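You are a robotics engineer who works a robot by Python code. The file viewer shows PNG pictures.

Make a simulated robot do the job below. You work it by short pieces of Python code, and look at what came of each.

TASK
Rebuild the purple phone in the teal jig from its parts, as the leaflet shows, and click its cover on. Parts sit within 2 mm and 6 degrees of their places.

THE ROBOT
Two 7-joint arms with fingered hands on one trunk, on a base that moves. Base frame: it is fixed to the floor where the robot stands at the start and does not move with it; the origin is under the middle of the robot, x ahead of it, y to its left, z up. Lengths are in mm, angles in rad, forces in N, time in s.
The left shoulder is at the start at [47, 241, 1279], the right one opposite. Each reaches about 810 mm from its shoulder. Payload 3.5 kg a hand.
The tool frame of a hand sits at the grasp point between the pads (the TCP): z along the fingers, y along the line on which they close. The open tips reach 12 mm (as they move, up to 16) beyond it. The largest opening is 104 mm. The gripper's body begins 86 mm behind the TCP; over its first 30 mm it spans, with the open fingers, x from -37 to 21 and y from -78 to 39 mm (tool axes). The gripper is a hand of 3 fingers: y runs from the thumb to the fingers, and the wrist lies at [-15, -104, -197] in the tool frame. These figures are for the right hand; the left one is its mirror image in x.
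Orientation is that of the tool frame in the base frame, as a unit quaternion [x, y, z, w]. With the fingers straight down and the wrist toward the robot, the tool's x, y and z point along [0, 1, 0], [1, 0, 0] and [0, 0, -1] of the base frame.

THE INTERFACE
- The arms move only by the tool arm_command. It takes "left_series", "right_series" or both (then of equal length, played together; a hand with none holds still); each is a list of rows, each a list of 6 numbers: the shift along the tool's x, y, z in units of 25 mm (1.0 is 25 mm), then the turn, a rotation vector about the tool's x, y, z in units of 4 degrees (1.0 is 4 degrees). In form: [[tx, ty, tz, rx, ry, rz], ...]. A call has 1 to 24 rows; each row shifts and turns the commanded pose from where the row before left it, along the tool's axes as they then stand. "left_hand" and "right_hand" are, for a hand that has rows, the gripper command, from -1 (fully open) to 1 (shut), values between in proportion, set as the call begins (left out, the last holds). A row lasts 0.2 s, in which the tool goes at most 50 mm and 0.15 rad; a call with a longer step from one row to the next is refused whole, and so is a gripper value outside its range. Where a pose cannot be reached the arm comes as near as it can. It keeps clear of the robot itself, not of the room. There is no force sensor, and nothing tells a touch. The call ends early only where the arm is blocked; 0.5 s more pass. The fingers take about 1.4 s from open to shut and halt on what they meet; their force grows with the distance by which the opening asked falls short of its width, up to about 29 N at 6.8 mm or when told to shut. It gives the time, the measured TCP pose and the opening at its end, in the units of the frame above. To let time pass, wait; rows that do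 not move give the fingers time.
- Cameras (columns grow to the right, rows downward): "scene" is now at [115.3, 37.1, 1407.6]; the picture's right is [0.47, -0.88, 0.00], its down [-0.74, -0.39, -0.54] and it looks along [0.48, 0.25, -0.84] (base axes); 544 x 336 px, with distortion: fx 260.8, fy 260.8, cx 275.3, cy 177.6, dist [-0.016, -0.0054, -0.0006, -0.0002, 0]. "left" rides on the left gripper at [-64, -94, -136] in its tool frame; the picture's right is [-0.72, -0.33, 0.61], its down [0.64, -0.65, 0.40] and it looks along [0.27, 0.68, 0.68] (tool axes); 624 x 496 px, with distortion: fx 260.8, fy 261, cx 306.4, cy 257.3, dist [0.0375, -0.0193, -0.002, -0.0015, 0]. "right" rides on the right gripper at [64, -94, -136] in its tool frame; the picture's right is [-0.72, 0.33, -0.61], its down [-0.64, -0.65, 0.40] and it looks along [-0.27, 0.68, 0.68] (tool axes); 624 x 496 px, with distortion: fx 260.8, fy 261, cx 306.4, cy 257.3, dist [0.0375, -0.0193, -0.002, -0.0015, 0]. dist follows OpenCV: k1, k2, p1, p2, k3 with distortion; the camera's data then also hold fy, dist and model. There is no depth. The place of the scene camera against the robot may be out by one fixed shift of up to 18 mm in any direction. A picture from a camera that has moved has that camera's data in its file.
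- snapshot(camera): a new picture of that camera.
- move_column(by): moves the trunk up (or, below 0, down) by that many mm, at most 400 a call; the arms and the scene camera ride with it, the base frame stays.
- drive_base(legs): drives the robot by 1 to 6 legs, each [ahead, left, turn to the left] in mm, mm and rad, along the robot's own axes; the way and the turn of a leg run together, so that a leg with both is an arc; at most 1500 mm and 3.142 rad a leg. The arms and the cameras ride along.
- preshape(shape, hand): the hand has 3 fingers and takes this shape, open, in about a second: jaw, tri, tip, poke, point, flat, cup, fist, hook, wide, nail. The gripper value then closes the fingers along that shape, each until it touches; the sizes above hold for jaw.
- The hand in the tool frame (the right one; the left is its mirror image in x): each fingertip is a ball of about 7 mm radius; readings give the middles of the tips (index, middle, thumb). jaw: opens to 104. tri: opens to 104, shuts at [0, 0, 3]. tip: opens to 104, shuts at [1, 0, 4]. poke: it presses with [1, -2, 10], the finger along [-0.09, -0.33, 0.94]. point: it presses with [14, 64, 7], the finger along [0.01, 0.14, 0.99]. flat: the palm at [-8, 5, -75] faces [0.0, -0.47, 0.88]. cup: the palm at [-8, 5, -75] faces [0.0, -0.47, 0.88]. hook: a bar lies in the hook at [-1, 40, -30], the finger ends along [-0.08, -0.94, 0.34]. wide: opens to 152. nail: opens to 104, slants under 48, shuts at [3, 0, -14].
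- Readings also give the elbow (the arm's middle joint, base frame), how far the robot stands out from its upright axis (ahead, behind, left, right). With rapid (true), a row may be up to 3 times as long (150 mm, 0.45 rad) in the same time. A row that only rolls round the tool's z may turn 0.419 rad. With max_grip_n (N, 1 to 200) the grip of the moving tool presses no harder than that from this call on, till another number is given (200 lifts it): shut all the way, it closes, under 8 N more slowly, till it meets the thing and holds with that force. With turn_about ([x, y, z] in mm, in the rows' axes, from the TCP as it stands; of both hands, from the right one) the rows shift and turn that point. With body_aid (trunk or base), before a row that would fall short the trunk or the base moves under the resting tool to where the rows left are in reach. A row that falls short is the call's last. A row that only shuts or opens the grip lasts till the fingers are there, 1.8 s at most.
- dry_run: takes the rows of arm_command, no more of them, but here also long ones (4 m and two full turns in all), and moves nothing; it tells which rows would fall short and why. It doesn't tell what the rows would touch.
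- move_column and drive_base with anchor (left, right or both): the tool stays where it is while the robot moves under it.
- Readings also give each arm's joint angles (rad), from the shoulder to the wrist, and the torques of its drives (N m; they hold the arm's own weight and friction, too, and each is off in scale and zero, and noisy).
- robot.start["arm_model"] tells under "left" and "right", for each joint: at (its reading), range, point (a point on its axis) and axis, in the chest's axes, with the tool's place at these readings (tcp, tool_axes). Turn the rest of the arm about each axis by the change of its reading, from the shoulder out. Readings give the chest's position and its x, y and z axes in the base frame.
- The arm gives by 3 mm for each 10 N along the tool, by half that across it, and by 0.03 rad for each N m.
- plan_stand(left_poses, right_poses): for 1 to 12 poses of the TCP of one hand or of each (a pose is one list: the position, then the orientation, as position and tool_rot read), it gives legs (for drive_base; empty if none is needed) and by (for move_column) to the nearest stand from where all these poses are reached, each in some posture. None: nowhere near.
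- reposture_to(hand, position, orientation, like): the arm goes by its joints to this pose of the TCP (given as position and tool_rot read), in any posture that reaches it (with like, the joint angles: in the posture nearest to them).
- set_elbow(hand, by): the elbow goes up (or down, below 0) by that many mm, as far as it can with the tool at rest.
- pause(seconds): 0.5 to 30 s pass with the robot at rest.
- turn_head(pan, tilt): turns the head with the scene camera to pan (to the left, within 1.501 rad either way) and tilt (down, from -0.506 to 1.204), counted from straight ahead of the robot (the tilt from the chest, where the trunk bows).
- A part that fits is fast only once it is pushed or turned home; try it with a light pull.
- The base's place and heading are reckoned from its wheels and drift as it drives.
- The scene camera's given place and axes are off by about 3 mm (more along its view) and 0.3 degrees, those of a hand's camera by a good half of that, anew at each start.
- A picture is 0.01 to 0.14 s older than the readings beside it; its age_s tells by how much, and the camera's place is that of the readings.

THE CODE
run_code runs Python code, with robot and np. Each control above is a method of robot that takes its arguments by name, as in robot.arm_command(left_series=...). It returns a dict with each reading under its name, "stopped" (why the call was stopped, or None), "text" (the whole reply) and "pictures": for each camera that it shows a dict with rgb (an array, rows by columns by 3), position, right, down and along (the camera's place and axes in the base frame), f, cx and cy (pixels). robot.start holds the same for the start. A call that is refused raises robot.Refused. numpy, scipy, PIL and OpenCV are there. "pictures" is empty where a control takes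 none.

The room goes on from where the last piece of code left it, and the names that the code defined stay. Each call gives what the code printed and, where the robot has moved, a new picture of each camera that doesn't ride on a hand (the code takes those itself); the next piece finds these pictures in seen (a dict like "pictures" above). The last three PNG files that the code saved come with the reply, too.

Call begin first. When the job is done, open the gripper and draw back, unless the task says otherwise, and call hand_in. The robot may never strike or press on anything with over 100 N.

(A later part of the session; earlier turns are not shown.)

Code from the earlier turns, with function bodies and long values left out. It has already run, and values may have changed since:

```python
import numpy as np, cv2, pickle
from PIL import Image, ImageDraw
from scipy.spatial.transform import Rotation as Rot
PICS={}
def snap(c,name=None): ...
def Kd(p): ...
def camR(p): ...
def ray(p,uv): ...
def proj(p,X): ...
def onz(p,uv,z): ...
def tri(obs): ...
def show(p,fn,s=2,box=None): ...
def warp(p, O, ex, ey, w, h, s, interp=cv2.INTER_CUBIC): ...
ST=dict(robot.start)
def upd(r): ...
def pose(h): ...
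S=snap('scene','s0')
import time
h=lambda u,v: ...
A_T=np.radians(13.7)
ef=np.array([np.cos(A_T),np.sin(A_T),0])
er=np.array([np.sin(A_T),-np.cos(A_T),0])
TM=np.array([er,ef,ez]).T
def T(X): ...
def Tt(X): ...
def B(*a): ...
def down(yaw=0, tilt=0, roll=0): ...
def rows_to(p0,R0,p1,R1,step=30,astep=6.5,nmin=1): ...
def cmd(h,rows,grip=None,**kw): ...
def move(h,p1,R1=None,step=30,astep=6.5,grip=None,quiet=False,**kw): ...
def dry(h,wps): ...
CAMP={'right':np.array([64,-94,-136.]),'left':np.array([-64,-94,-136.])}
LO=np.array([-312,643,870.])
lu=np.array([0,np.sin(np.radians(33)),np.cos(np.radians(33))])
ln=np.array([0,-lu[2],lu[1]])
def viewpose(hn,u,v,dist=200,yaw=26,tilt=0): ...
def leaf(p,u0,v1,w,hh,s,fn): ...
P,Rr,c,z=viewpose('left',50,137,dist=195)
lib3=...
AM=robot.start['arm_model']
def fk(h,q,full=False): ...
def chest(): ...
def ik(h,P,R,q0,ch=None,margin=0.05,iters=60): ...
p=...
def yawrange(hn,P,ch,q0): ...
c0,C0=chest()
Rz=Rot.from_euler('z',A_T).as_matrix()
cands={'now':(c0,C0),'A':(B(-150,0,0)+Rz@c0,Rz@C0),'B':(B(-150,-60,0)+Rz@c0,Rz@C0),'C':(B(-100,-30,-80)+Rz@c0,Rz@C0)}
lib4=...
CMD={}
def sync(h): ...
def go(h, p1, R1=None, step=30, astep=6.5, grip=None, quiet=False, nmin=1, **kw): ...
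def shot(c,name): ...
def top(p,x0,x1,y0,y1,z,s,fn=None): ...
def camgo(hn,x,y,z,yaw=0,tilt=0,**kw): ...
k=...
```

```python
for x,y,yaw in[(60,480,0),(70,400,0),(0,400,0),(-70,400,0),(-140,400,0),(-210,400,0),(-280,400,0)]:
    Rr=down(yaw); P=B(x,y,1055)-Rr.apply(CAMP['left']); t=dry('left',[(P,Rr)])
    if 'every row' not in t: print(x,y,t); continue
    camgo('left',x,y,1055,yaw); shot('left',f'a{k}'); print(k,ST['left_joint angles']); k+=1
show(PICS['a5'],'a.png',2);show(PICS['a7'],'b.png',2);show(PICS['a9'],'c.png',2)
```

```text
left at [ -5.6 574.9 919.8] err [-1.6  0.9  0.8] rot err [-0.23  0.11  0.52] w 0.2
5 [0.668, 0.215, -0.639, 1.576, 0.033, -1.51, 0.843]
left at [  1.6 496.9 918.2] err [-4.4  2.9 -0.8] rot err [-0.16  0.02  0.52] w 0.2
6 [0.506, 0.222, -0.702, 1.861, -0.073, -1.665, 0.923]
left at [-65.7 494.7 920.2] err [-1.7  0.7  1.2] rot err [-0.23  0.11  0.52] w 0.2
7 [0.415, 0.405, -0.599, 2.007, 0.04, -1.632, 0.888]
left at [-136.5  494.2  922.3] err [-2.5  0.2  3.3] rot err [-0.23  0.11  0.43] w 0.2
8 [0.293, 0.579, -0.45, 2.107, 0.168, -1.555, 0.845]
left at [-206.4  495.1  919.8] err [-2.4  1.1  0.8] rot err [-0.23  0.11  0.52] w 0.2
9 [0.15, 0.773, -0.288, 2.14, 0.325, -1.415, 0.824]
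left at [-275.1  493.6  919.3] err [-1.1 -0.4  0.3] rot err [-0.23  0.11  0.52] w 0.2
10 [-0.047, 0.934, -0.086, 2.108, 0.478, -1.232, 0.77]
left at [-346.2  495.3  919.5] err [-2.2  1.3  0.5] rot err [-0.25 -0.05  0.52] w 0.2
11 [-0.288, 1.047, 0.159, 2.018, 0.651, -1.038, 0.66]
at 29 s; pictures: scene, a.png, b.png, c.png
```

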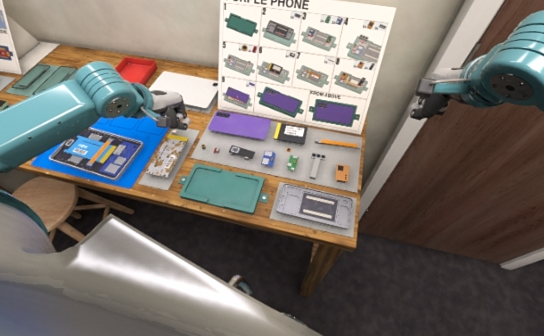

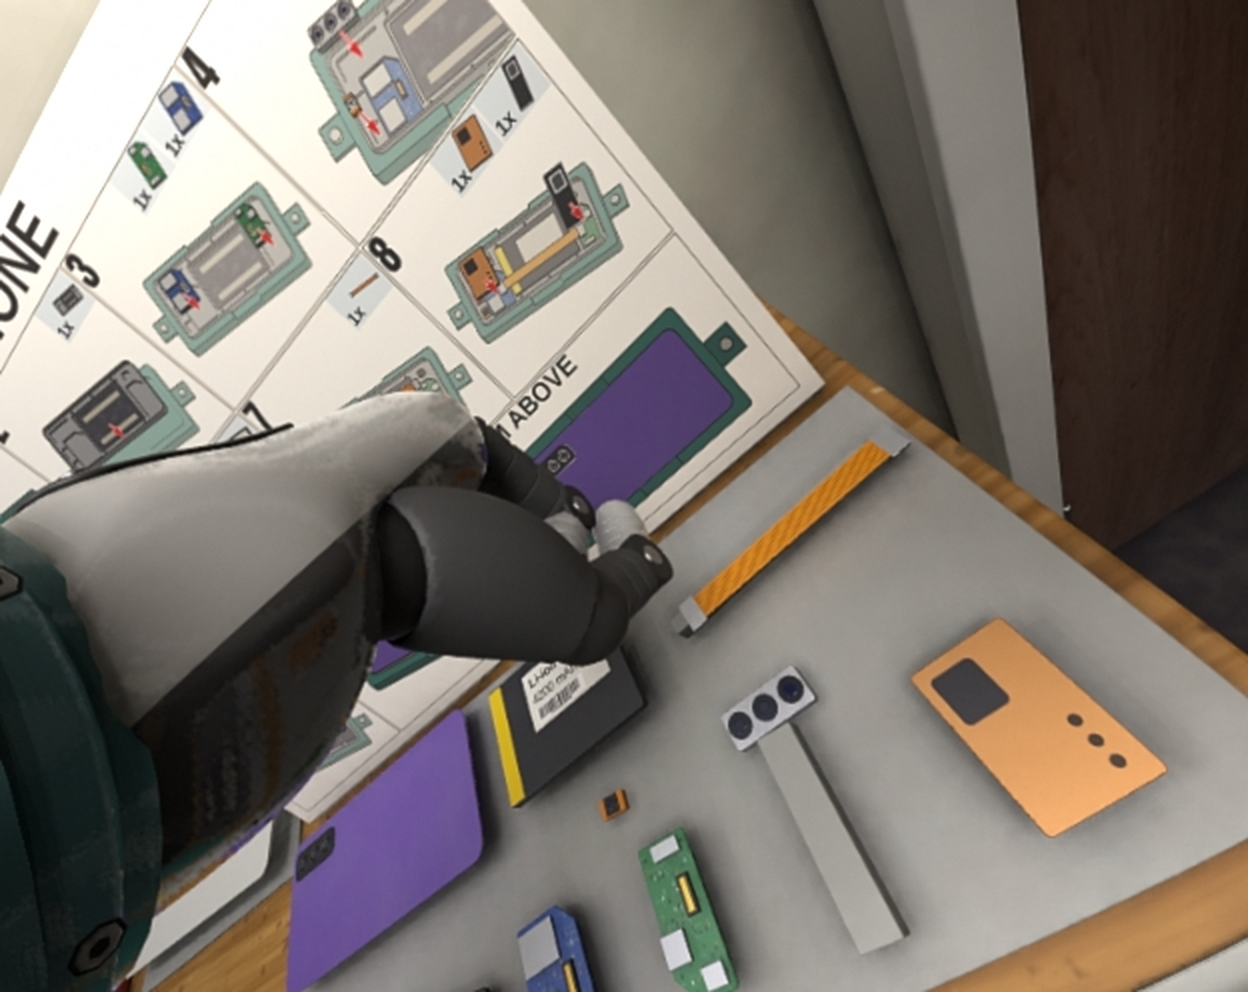

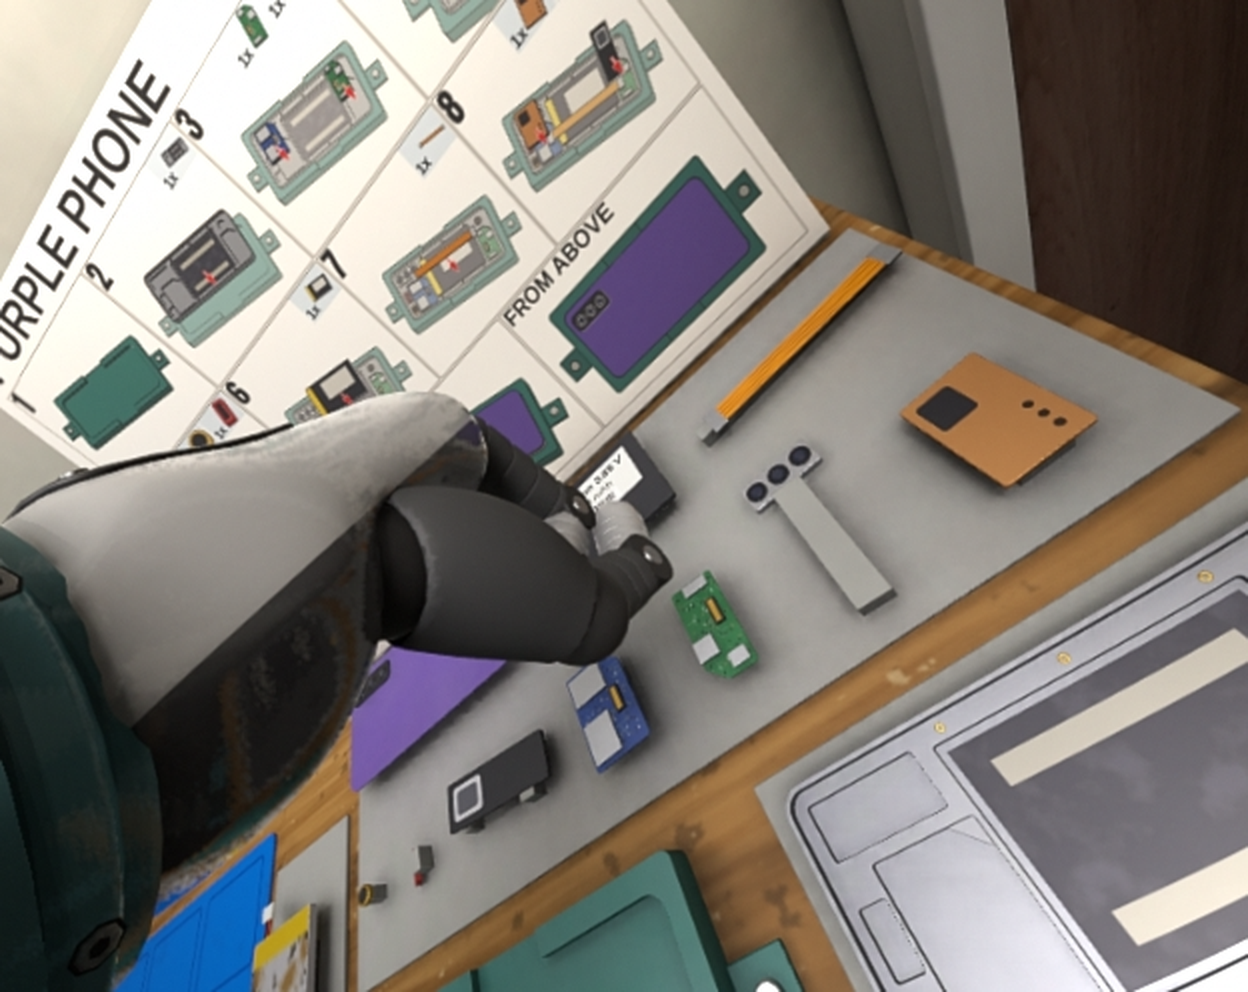

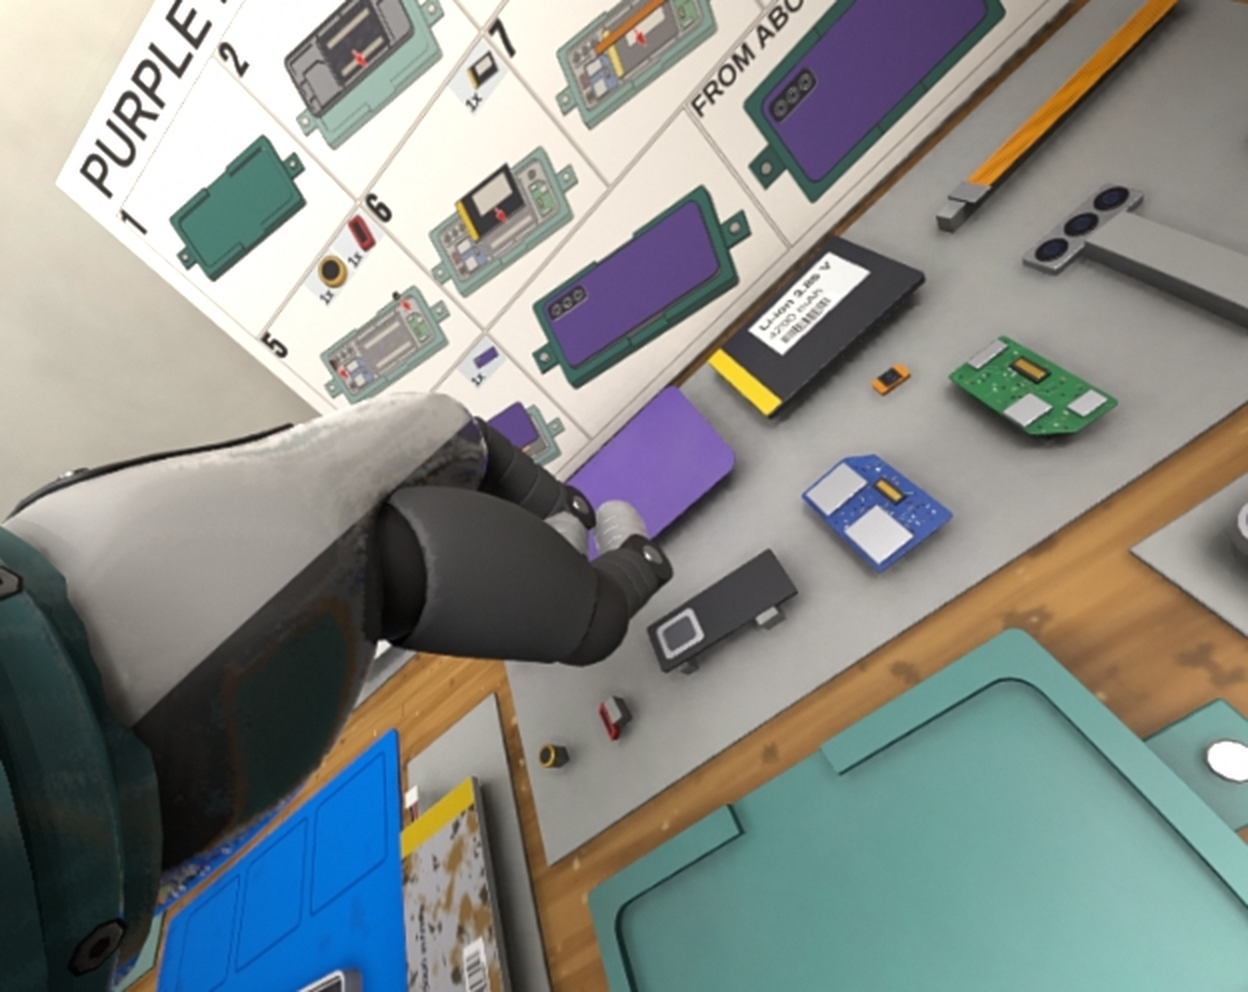

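```python
def handpts(hn,shape='fist'):
    sx=1 if hn=='right' else -1
    sp={'fist':([-28,-52,-129],[28,41,-12]),'nail':([-28,-68,-129],[24,65,14]),'jaw':([-28,-68,-129],[24,74,12])}[shape]
    pts=[[x*sx,y,z] for x in(sp[0][0],sp[1][0]) for y in(sp[0][1],sp[1][1]) for z in(sp[0][2],sp[1][2])]
    pts+=[[(64+a)*sx,-94+b,-136+c] for a in(-25,25) for b in(-25,25) for c in(-25,25)]
    pts+=[[(-15+a)*sx,-104+b,-197+c] for a in(-45,45) for b in(-45,45) for c in(-45,45)]
    return np.array(pts,float)
def clear(hn,P,Rr,shape='fist'):
    W=Tt(B(P)+Rr.apply(handpts(hn,shape)))
    return round(((W-LO)@ln).min()),round(W[:,2].min())
views=[((-250,450,930),-45,0),((-180,440,925),-90,0),((-100,520,925),-90,0),((-170,570,925),-90,0),((-40,570,930),-70,0),((10,470,930),-70,0),((-60,460,990),-30,0),((-120,480,930),30,0),((-250,470,930),45,0),((-250,480,1000),0,-15),((-220,520,950),0,20)]
for P,yaw,tilt in views:
    Rr=down(yaw,tilt); t=dry('left',[(B(P),Rr)])
    if 'every row' not in t or clear('left',P,Rr)[0]<35 or clear('left',P,Rr)[1]<915: print(P,yaw,clear('left',P,Rr),t); continue
    go('left',P,Rr); shot('left',f'a{k}'); print(k,ST['left_joint angles'],T(ST['left_elbow'])); k+=1
show(PICS['a13'],'a.png',2);show(PICS['a15'],'b.png',2);show(PICS['a17'],'c.png',2)
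```

```text
left at [-251.6  451.6  931.1] err [-1.6  1.6  1.1] rot err [-0.08 -0.14  0.12] w 0.2
12 [-0.232, 1.302, -0.065, 2.08, 1.182, -0.73, -0.04] [-504.6  176.4 1195.1]
left at [-181.1  441.5  926.5] err [-1.1  1.5  1.5] rot err [-0.34  0.04  0.31] w 0.2
13 [0.351, 1.025, -0.443, 1.862, 1.546, -1.201, -0.934] [-450.6  230.  1128.8]
left at [-102.4  520.6  926.5] err [-2.4  0.6  1.5] rot err [-0.45  0.05  0.19] w 0.2
14 [0.71, 0.695, -0.611, 1.511, 1.396, -1.332, -0.927] [-360.8  303.4 1098.7]
left at [-173.6  568.8  925.9] err [-3.6 -1.2  0.9] rot err [-0.47 -0.06  0.31] w 0.2
15 [0.808, 0.71, -0.565, 1.192, 1.484, -1.414, -1.211] [-360.3  318.6 1119.1]
left at [-40.2 572.4 930.6] err [-0.2  2.4  0.6] rot err [-0.45 -0.14  0.13] w 0.2
16 [0.812, 0.52, -0.66, 1.393, 1.129, -1.203, -0.552] [-305.8  327.6 1096.9]
left at [  8.8 471.6 930.5] err [-1.2  1.6  0.5] rot err [-0.11 -0.12  0.13] w 0.2
17 [0.644, 0.532, -0.728, 1.82, 0.913, -1.234, -0.19] [-318.6  291.  1067.1]
left at [-61.5 462.6 992.2] err [-1.5  2.6  2.2] rot err [-0.23 -0.35  0.29] w 0.2
18 [0.513, 0.621, -0.56, 2.234, 0.522, -1.578, 0.569] [-350.7  268.3 1061.6]
left at [-121.5  482.1  929.6] err [-1.5  2.1 -0.4] rot err [-0.44 -0.39  0.25] w 0.2
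19 [0.407, 0.398, -0.576, 2.056, -0.112, -1.95, 1.251] [-291.9  236.9 1019.4]
left at [-254.1  470.7  931.7] err [-4.1  0.7  1.7] rot err [-0.41 -0.03  0.09] w 0.2
20 [0.194, 0.62, -0.279, 2.166, 0.005, -1.944, 1.342] [-372.8  195.1 1032.8]
left at [-253.5  481.3  999.2] err [-3.5  1.3 -0.8] rot err [-0.11  0.01 -0.03] w 0.2
21 [-0.211, 1.052, 0.014, 2.423, 0.267, -1.23, 1.023] [-482.2  153.2 1129.4]
left at [-224.1  521.9  950.1] err [-4.1  1.9  0.1] rot err [-0.12 -0.27  0.12] w 0.2
22 [0.562, 0.817, -0.417, 1.81, 0.766, -1.653, 0.688] [-400.3  273.8 1101.4]
at 47 s; pictures: scene, a.png, b.png, c.png
```

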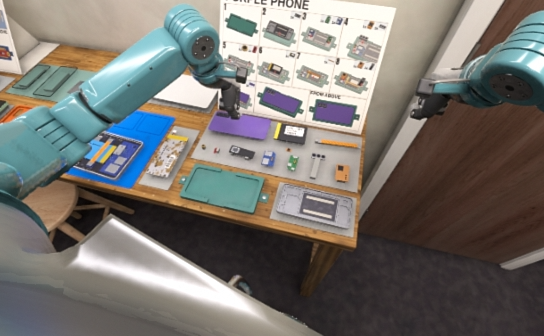

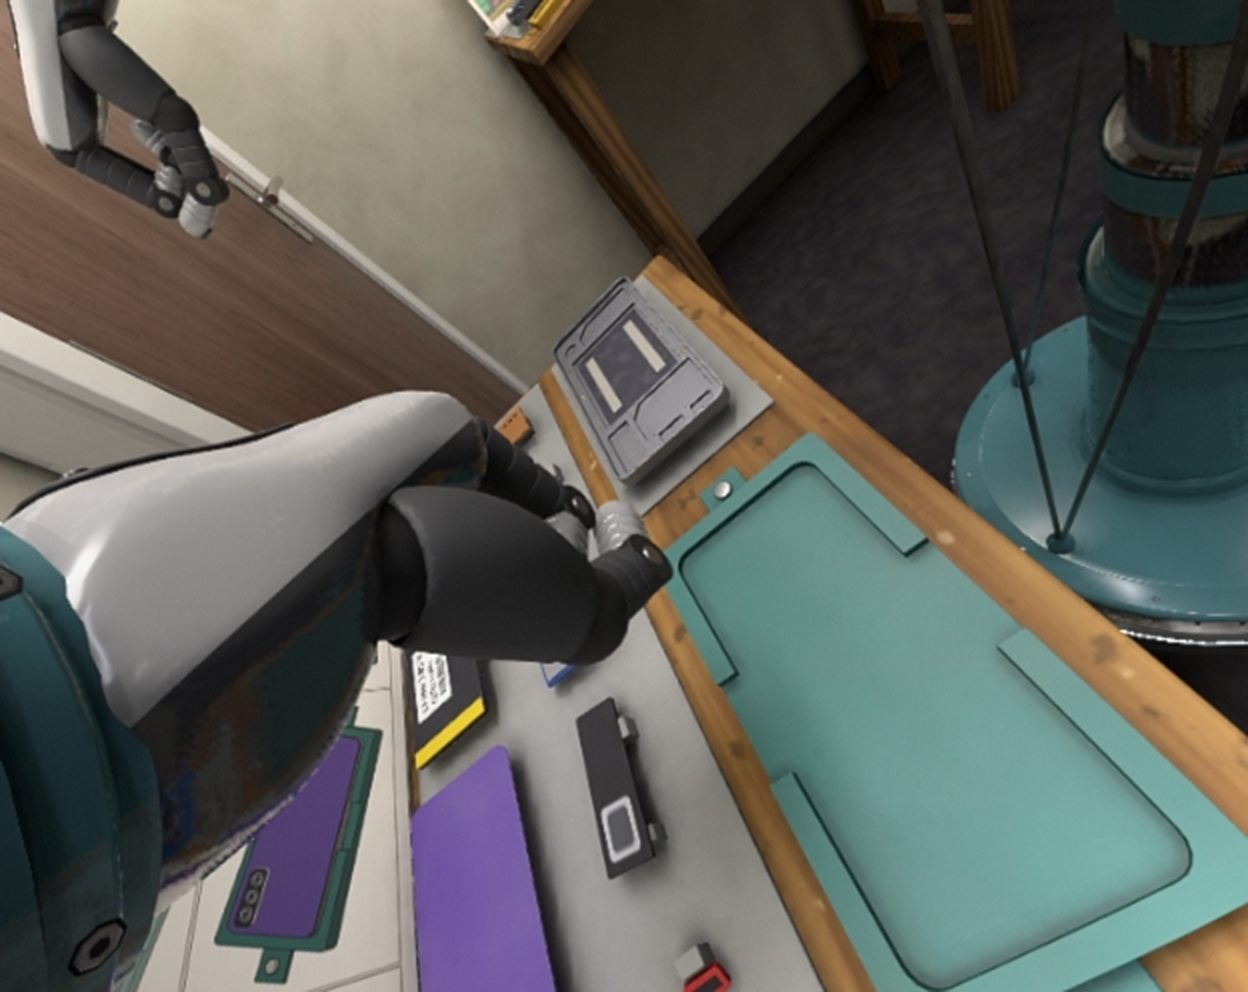

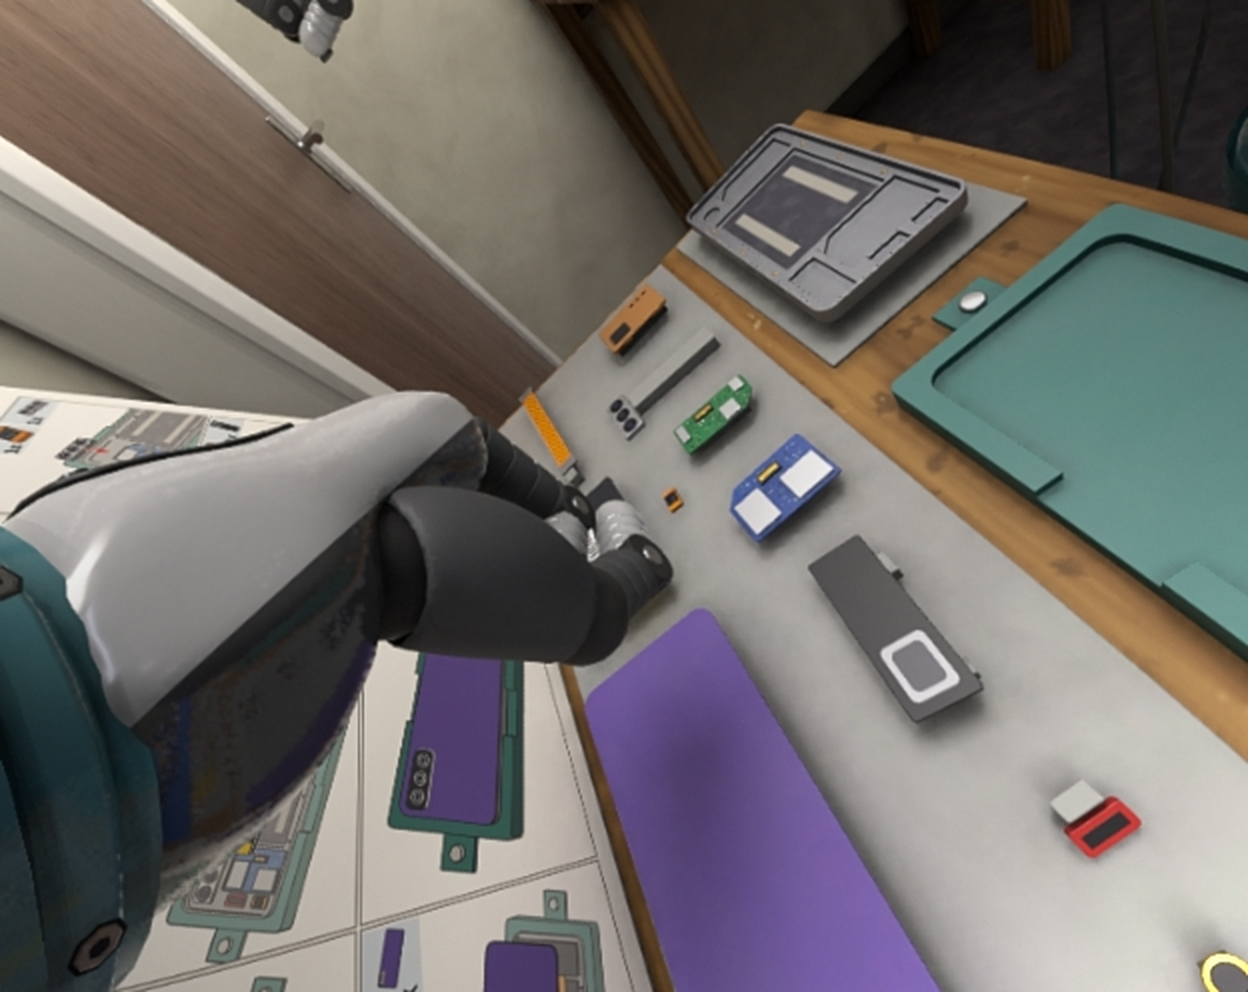

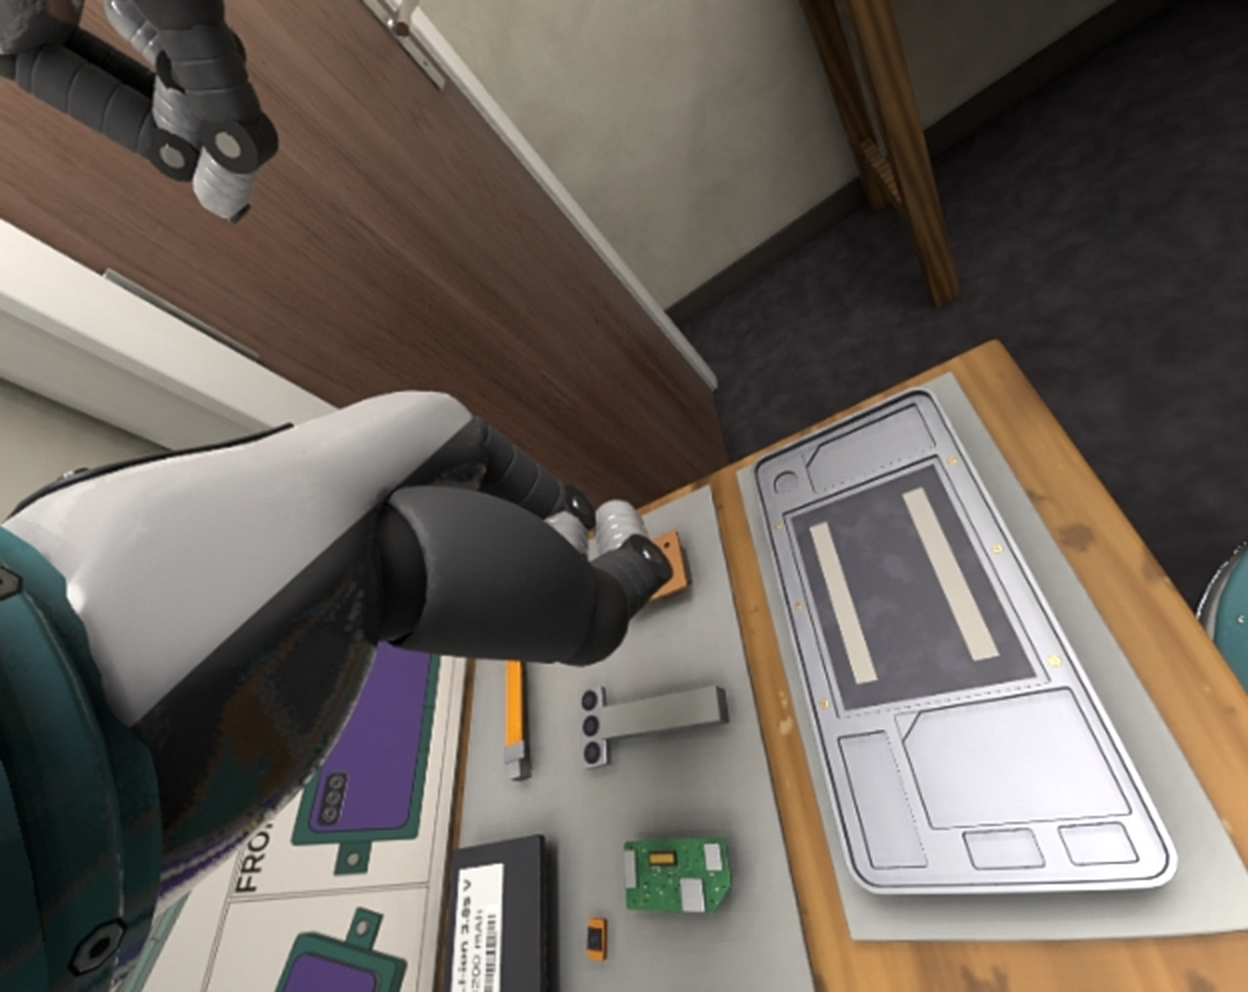

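```python
go('left',(-380,480,1030),down(0))
views=[((130,500,930),0,0),((60,500,930),0,0),((80,570,930),10,0),((0,560,930),20,0),((20,450,930),30,0),((-30,430,950),45,0),((120,440,940),-40,0),((0,420,1000),60,20)]
kr=0
for P,yaw,tilt in views:
    Rr=down(yaw,tilt); t=dry('right',[(B(P),Rr)])
    if 'every row' not in t or clear('right',P,Rr)[0]<35 or clear('right',P,Rr)[1]<915: print(P,yaw,clear('right',P,Rr),t[:200]); continue
    go('right',P,Rr); shot('right',f'b{kr}'); print(kr,ST['right_joint angles'],T(ST['right_elbow'])); kr+=1
show(PICS['b1'],'a.png',2);show(PICS[f'b{kr-1}'],'b.png',2)
```

```text
left at [-384.4  480.4 1031.9] err [-4.4  0.4  1.9] rot err [-0.29 -0.37 -0.14] w 0.2
right at [131.9 499.6 929.4] err [ 1.9 -0.4 -0.6] rot err [-0.16  0.02  0.11] w 0.0
0 [1.318, 0.319, -1.651, 1.607, -2.515, 1.15, -1.869] [ 376.5  245.5 1182.9]
right at [ 60.9 497.5 931.7] err [ 0.9 -2.5  1.7] rot err [-0.16  0.02  0.11] w 0.0
1 [1.309, 0.117, -1.655, 1.494, -2.527, 1.218, -1.81] [ 320.6  263.7 1176.7]
right at [ 83.3 569.3 932.5] err [ 3.3 -0.7  2.5] rot err [0.25 0.07 0.22] w 0.0
2 [1.354, 0.066, -1.642, 1.138, -2.311, 0.906, -2.231] [ 304.4  271.2 1189.9]
right at [  1.9 560.7 931.1] err [1.9 0.7 1.1] rot err [ 0.09 -0.08 -0.42] w 0.0
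3 [1.346, -0.124, -1.658, 0.984, -2.238, 0.85, -2.375] [ 246.9  277.8 1190. ]
right at [ 22.  449.7 931.2] err [ 2.  -0.3  1.2] rot err [ 0.25 -0.05  0.14] w 0.0
4 [1.326, 0.19, -1.7, 1.651, -2.423, 0.972, -2.199] [ 341.   259.5 1178.8]
right at [-27.2 427.9 952.5] err [ 2.8 -2.1  2.5] rot err [ 0.2  -0.11  0.34] w 0.0
5 [1.393, 0.101, -1.717, 1.63, -2.253, 0.89, -2.426] [ 316.4  269.8 1200. ]
right at [121.1 440.7 941.4] err [1.1 0.7 1.4] rot err [0.4  0.25 0.06] w 0.0
6 [1.361, 0.145, -1.728, 1.703, -2.452, 1.726, -1.079] [ 325.3  265.1 1186.4]
right at [5.0000e-01 4.1910e+02 1.0028e+03] err [ 0.5 -0.9  2.8] rot err [0.04 0.36 0.29] w 0.0
7 [1.555, -0.019, -1.646, 1.401, -1.691, 1.185, -2.995] [ 280.   286.1 1248.8]
at 63 s; pictures: scene, a.png, b.png
```

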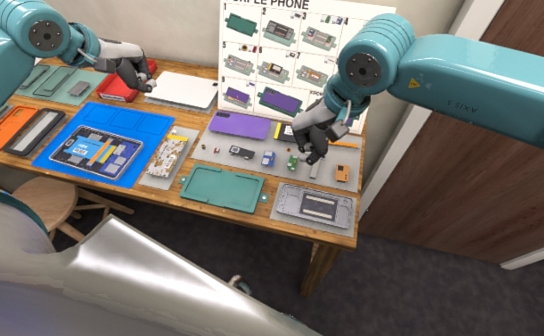

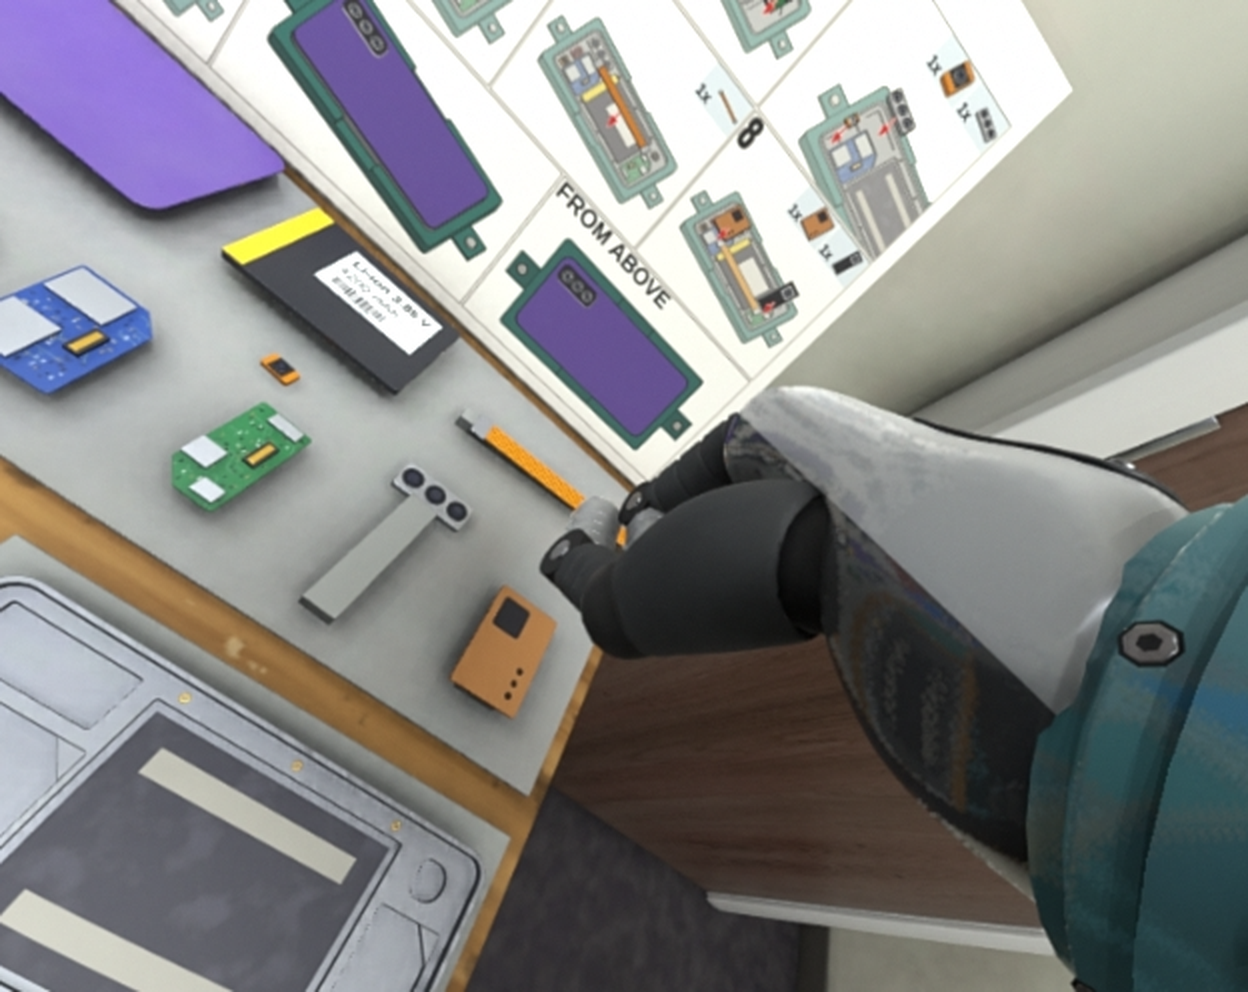

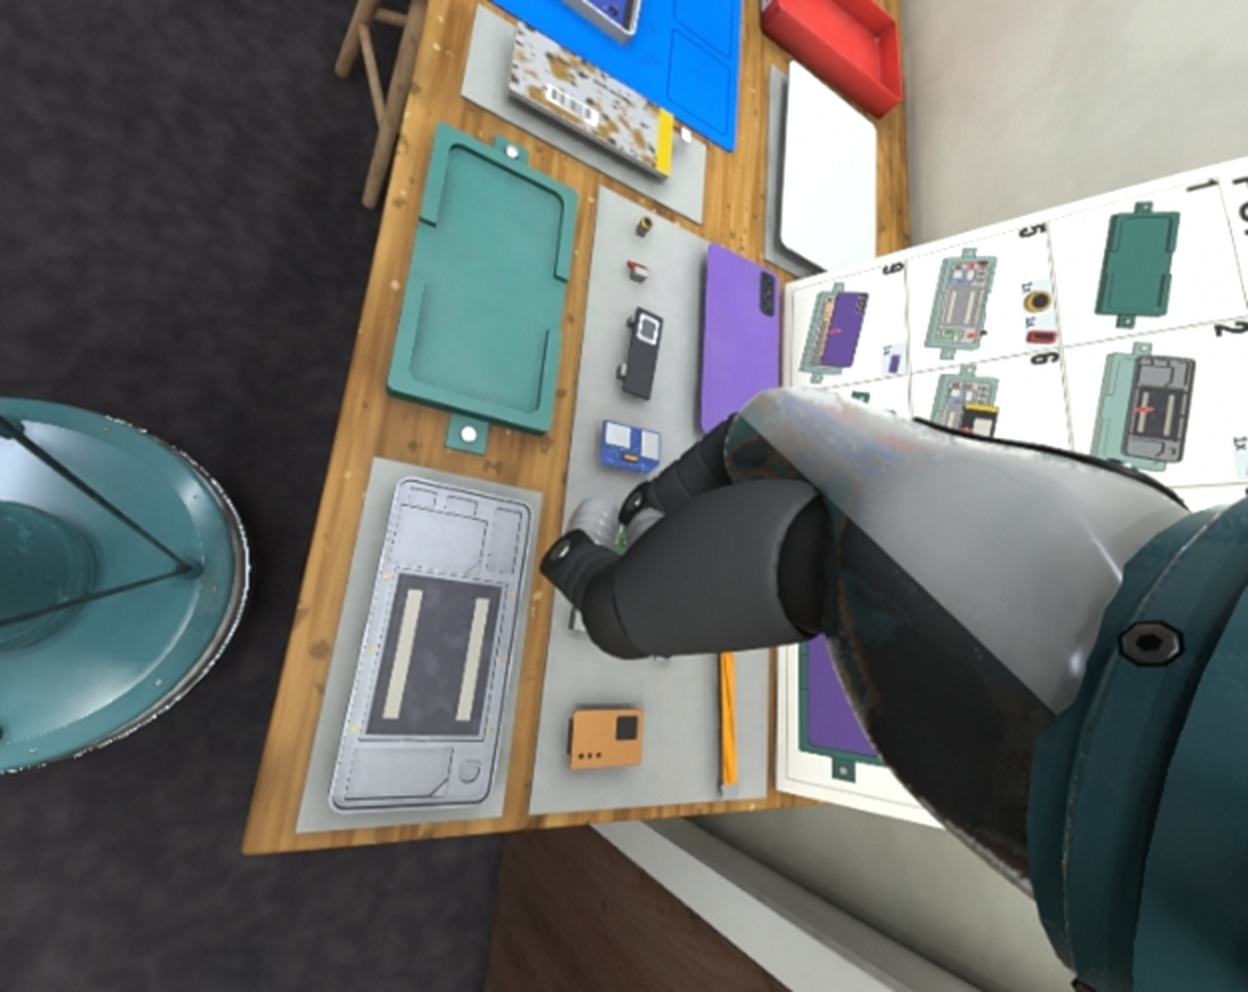

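```python
lib5=r'''
import scipy.sparse as sp
MASKP={'left':[(0,515),(30,485),(290,415),(400,380),(460,385),(505,415),(595,480),(635,490),(685,560),(645,635),(605,675),(395,655),(290,805),(175,905),(145,992),(0,992)],
'right':[(1248,490),(1190,500),(1130,450),(920,405),(800,375),(745,385),(710,420),(615,480),(575,490),(530,565),(585,655),(620,670),(815,650),(875,765),(1020,900),(1070,992),(1248,992)]}
MASK={}
for c in MASKP:
    m=np.ones((496,624),np.uint8); cv2.fillPoly(m,[(np.array(MASKP[c])/2).astype(np.int32)],0); m[:3]=0;m[-3:]=0;m[:,:3]=0;m[:,-3:]=0; MASK[c]=m
MASK['scene']=np.ones((336,544),np.uint8)
def fproj(p,X,R=None,C=None):
    K,d=Kd(p)
    if R is None:
        if '_R' not in p: p['_R']=camR(p)
        R=p['_R']
    if C is None: C=p['position']
    Xc=(X-C)@R
    z=np.where(Xc[...,2]>1,Xc[...,2],1e-3)
    x=Xc[...,0]/z;y=Xc[...,1]/z;r2=x*x+y*y
    bad=r2>3; r2=np.minimum(r2,3)
    rad=1+d[0]*r2+d[1]*r2*r2
    u=K[0,0]*(x*rad+2*d[2]*x*y+d[3]*(r2+2*x*x))+K[0,2]; v=K[1,1]*(y*rad+d[2]*(r2+2*y*y)+2*d[3]*x*y)+K[1,2]
    return np.stack([np.where(bad,-99,u),np.where(bad,-99,v)],-1)
def setcam(p,C,R):
    if 'given' not in p: p['given']=(np.array(p['position']),camR(p))
    p['position']=np.array(C); p['right'],p['down'],p['along']=R.T.copy(); p['_R']=R.copy()
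def gray(p):
    if '_g' not in p: p['_g']=cv2.cvtColor(p['rgb'],cv2.COLOR_RGB2GRAY).astype(np.float32)
    return p['_g']
AX={0:(er,ef),1:(er,B(lu))}
def patch(p,X,k,n,s):
    a=(np.arange(2*n+1)-n)*s; e1,e2=AX[k]
    uv=fproj(p,X+a[None,:,None]*e1+a[:,None,None]*e2).astype(np.float32)
    return cv2.remap(gray(p),uv[...,0],uv[...,1],cv2.INTER_CUBIC),uv
def resol(p,X,k):
    e1,e2=AX[k]; uv=fproj(p,np.array([X,X+e1,X+e2])); J=uv[1:]-uv[0]
    return np.linalg.svd(J)[1][1]   # px per mm, worst way
def vis(p,uv):
    m=p.get('mask',MASK[p['cam']]); u=np.round(uv[...,0]).astype(int); v=np.round(uv[...,1]).astype(int)
    if u.min()<0 or v.min()<0 or u.max()>=m.shape[1] or v.max()>=m.shape[0]: return False
    return m[v,u].all()
def match(pr,p,X,k,search=4.,half=6.,s=0.4,minres=0.5):
    uv0=fproj(p,X[None])
    if not vis(p,uv0): return None
    rs=resol(p,X,k)
    if rs<minres: return None
    n=int(half/s); m=int(np.ceil(search/s))
    t,uvr=patch(pr,X,k,n,s); im,uv=patch(p,X,k,n+m,s)
    if not vis(p,uv[m:-m:5,m:-m:5]): return None
    rr=resol(pr,X,k)
    sg=lambda r:0.7/r/s
    dd=sg(rs)**2-sg(rr)**2
    if dd>0.1: t=cv2.GaussianBlur(t,(0,0),np.sqrt(dd)*0.8)
    c=cv2.matchTemplate(im,t,cv2.TM_CCOEFF_NORMED)
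    j,i=np.unravel_index(c.argmax(),c.shape)
    if min(i,j)==0 or max(i,j)==2*m: return None
    w=c[j-1:j+2,i-1:i+2].astype(float)
    g=np.array([w[1,2]-w[1,0],w[2,1]-w[0,1]])/2
    H=np.array([[w[1,2]+w[1,0]-2*w[1,1],(w[2,2]+w[0,0]-w[0,2]-w[2,0])/4],[0,w[2,1]+w[0,1]-2*w[1,1]]]);H[1,0]=H[0,1]
    ev=np.linalg.eigvalsh(-H)
    if ev[0]<0.004: return None
    d=-np.linalg.solve(H,g)
    if np.abs(d).max()>1: return None
    e1,e2=AX[k]
    return fproj(p,(X+((i-m+d[0])*e1+(j-m+d[1])*e2)*s)[None])[0],float(w[1,1])
'''
open('lib5.py','w').write(lib5); exec(lib5)
names=[n for n in PICS if n[0] in 'ab' and n[1:].isdigit()]
t0=time.time()
cand=[]
for n in names:
    p=PICS[n]
    for k_,(O,w,hh) in {0:(B(-460,650,870),590,320),1:(B(LO+lu*295),410,290)}.items():
        e1,e2=AX[k_]
        im=cv2.cvtColor(warp(p,O,e1,-e2,w,hh,2),cv2.COLOR_RGB2GRAY)
        q=dict(p); q['rgb']=cv2.erode(MASK[p['cam']],np.ones((21,21),np.uint8))*255
        mk=(warp(q,O,e1,-e2,w,hh,2,cv2.INTER_NEAREST)>0).astype(np.uint8)
        cs=cv2.goodFeaturesToTrack(cv2.GaussianBlur(im,(0,0),1),300,0.004,10,mask=mk,blockSize=9)
        if cs is None: continue
        for c in cs[:,0]:
            X=O+e1*(c[0]+.5)/2-e2*(c[1]+.5)/2
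            r=resol(p,X,k_)
            if r>0.85: cand.append((r,n,k_,X))
cand.sort(key=lambda c:-c[0])
feats=[]
for r,n,k_,X in cand:
    if not feats or np.min(np.linalg.norm(np.array([f['X'] for f in feats])-X,axis=1))>(6 if k_==0 else 12):
        feats.append({'ref':n,'k':k_,'X':X,'uv':fproj(PICS[n],X[None])[0]})
print(len(cand),len(feats),sum(f['k'] for f in feats),time.time()-t0)
def matchall(search,thr):
    for f in feats:
        f['obs']={f['ref']:f['uv']}
        pr=PICS[f['ref']]
        v=ray(pr,f['uv'])[0]; X=pr['position']+v*((f['X']-pr['position'])@v)
        for n in names:
            if n==f['ref']: continue
            m=match(pr,PICS[n],X,f['k'],search)
            if m and m[1]>thr: f['obs'][n]=m[0]
matchall(8,0.88)
print(sum(len(f['obs']) for f in feats),sum(len(f['obs'])>=3 for f in feats),time.time()-t0)
```

```text
<string>:62: RuntimeWarning: overflow encountered in cast
7574 1319 295 26.25573468208313
6189 690 90.77319192886353
at 63 s; pictures: none, as the robot has not moved
```

```python
lib6=r'''
import scipy.sparse.linalg as spl
HE={}
def tool_of(p,src='read'):
    h=p['cam']
    if src=='read': return np.array(p[h+'_position'],float),Rot.from_quat(p[h+'_tool_rot']).as_matrix()
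    return p['cmd'][h][0],Rot.from_quat(p['cmd'][h][1]).as_matrix()
def rv(M): return Rot.from_matrix(M).as_rotvec()
def ex(v): return Rot.from_rotvec(v).as_matrix()
def ba(names,feats,iters=8,sp_=1.0,sr_=0.003,src='read',verbose=True):
    F=[f for f in feats if len(f['obs'])>=3]
    nc=len(names); ci={n:i for i,n in enumerate(names)}
    hi={'left':nc,'right':nc+1}; off=6*(nc+2); N=off+3*len(F)
    by={n:[(j,f['obs'][n]) for j,f in enumerate(F) if n in f['obs']] for n in names}
    X=np.array([f['X'] for f in F])
    for it in range(iters):
        I=[];Jj=[];V=[];res=[];row=0;allr=[]
        for n in names:
            p=PICS[n]; R=camR(p); C=p['position']
            if by[n]:
                idx=np.array([a for a,b in by[n]]); uv=np.array([b for a,b in by[n]])
                u0=fproj(p,X[idx],R,C); r=u0-uv
                JX=np.stack([(fproj(p,X[idx]+0.01*e,R,C)-u0)/0.01 for e in np.eye(3)],-1)
                JR=np.stack([(fproj(p,X[idx],ex(1e-5*e)@R,C)-u0)/1e-5 for e in np.eye(3)],-1)
                e=np.linalg.norm(r,axis=1); allr+=list(e); cs=max(0.4,3*0.6**it)
                w=1/np.sqrt(1+(e/cs)**2)/0.4
                Jb=np.concatenate([-JX,JR,JX],-1)*w[:,None,None]
                cols=np.concatenate([np.tile(6*ci[n]+np.arange(6),(len(idx),1)),off+3*idx[:,None]+np.arange(3)],1)
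                rr=row+np.arange(2*len(idx)).reshape(-1,2)
                I.append(np.repeat(rr[...,None],9,2).ravel()); Jj.append(np.repeat(cols[:,None,:],2,1).ravel()); V.append(Jb.ravel()); res.append((r*w[:,None]).ravel()); row+=2*len(idx)
            h=p['cam']; P,M=tool_of(p,src)
            def pr(d):
                Rc=ex(d[3:6])@R; Cc=C+d[:3]; t=HE[h][0]+d[6:9]; Q=ex(d[9:12])@HE[h][1]
                Mt=Rc@Q.T; Pt=Cc-Mt@t
                return np.r_[(Pt-P)/sp_,rv(Mt@M.T)/sr_]
            r0=pr(np.zeros(12)); Jp=np.stack([(pr(1e-5*e)-r0)/1e-5 for e in np.eye(12)],1)
            cols=np.r_[6*ci[n]+np.arange(6),6*hi[h]+np.arange(6)]
            I.append(np.repeat(row+np.arange(6),12)); Jj.append(np.tile(cols,6)); V.append(Jp.ravel()); res.append(r0); row+=6
            p['tres']=np.r_[Tt(r0[:3]*sp_),np.degrees(Tt(r0[3:]*sr_))]
        for h in hi:
            w=np.r_[np.ones(3)/2.,np.ones(3)/0.005]
            I.append(row+np.arange(6));Jj.append(6*hi[h]+np.arange(6));V.append(w);res.append(w*np.r_[HE[h][0]-HE0[h][0],rv(HE[h][1]@HE0[h][1].T)]);row+=6
        J=sp.csr_matrix((np.concatenate(V),(np.concatenate(I),np.concatenate(Jj))),shape=(row,N)); r=np.concatenate(res)
        H=(J.T@J+1e-3*sp.eye(N)).tocsc(); d=-spl.spsolve(H,J.T@r)
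        for n in names:
            p=PICS[n]; dd=d[6*ci[n]:6*ci[n]+6]; setcam(p,p['position']+dd[:3],ex(dd[3:])@camR(p))
        for h in hi:
            dd=d[6*hi[h]:6*hi[h]+6]; HE[h]=(HE[h][0]+dd[:3],ex(dd[3:])@HE[h][1])
        X=X+np.clip(d[off:].reshape(-1,3),-20,20)
        if verbose and it in(0,iters-1): print(it,'median px',np.median(allr),'90%',np.percentile(allr,90))
    for j,f in enumerate(F):
        f['X']=X[j]; f['err']={n:float(np.linalg.norm(fproj(PICS[n],X[j][None])[0]-uv)) for n,uv in f['obs'].items()}
    return F
'''
open('lib6.py','w').write(lib6); exec(lib6)
HE0={}
for hn,pre in(('left','a'),('right','b')):
    ts=[];Qs=[]
    for n in names:
        if n[0]==pre:
            p=PICS[n];P,M=tool_of(p); ts.append(M.T@(p['position']-P)); Qs.append(M.T@camR(p))
    print(hn,np.mean(ts,0),np.std(ts,0))
    HE0[hn]=(np.mean(ts,0),Rot.from_matrix(Qs).mean().as_matrix()); HE[hn]=HE0[hn]
F=ba(names,feats,12)
np.set_printoptions(suppress=True,precision=2,linewidth=150)
for hn in HE: print(hn,HE[hn][0],np.degrees(rv(HE[hn][1]@HE0[hn][1].T)))
for n in names: print(n,PICS[n]['tres'],sum(n in f['obs'] for f in F))
```

```text
left [ -64.58110269  -93.54144725 -136.2281644 ] [1.1795158  1.13969384 0.74060387]
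right [  64.51081637  -95.89879953 -135.20031022] [1.18183973 1.14522986 0.6104437 ]
0 median px 3.1755373029090914 90% 8.324653896797043
11 median px 0.0821001430263135 90% 0.30126633663047353
left [ -64.83  -94.3  -134.68] [0.02 0.06 0.09]
right [  61.68  -93.31 -136.45] [-0.06 -0.08  0.02]
a0 [ 0.52  0.56 -0.41 -0.01 -0.02 -0.09] 117
a1 [ 0.    0.45 -0.86 -0.08  0.   -0.03] 152
a2 [-0.87 -0.76  0.9  -0.08  0.08  0.01] 187
a3 [ 0.17 -0.91 -0.31 -0.15  0.07 -0.  ] 220
a4 [ 0.12  1.99  0.12 -0.08  0.01 -0.02] 192
a5 [-1.14  0.27  0.29  0.02  0.1   0.04] 152
a6 [ 0.71 -1.09 -0.13  0.07  0.03  0.04] 196
a7 [-0.67  0.86 -0.53  0.04 -0.06  0.  ] 238
a8 [ 0.37 -0.04 -0.94  0.07 -0.13  0.01] 271
a9 [ 0.23 -1.16  0.95  0.01 -0.11 -0.  ] 284
a10 [-0.29  0.43  0.    0.01 -0.1  -0.06] 246
a11 [-0.16 -0.77  0.36  0.02  0.03 -0.1 ] 179
a12 [-0.72 -0.01  0.46  0.06 -0.09 -0.01] 220
a13 [-0.3  -0.69 -0.31  0.02 -0.06  0.01] 41
a14 [ 0.25 -0.53  0.25 -0.08  0.06  0.07] 122
a15 [ 0.44  1.4  -0.22  0.04 -0.09 -0.02] 85
a16 [-0.18  0.56 -0.43  0.13 -0.   -0.03] 133
a17 [ 1.5   0.03 -0.18 -0.06  0.04 -0.01] 95
a18 [-0.71 -0.83 -0.33  0.02  0.05  0.06] 201
a19 [-0.03 -0.05  0.46 -0.02  0.07  0.03] 183
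a20 [-0.04  0.08 -0.13  0.05 -0.02 -0.  ] 101
a21 [ 0.56  0.    0.85 -0.08  0.01  0.01] 331
a22 [ 1.53 -0.6  -0.01  0.06  0.02  0.07] 301
b0 [-0.19 -1.38  0.51  0.08 -0.02  0.07] 112
b1 [ 0.47  1.04 -0.45  0.02  0.01  0.06] 172
b2 [-0.34  0.71  0.   -0.02 -0.05 -0.07] 157
b3 [ 0.16  0.38 -0.35 -0.    0.02  0.15] 202
b4 [-0.47 -0.27 -0.07 -0.09  0.12 -0.01] 209
b5 [-0.39  0.33 -0.27  0.03 -0.02 -0.18] 124
b6 [-0.58 -0.92  1.1  -0.03  0.1  -0.02] 63
b7 [ 0.04  0.91 -0.31  0.07 -0.06  0.03] 143
at 63 s; pictures: none, as the robot has not moved
```

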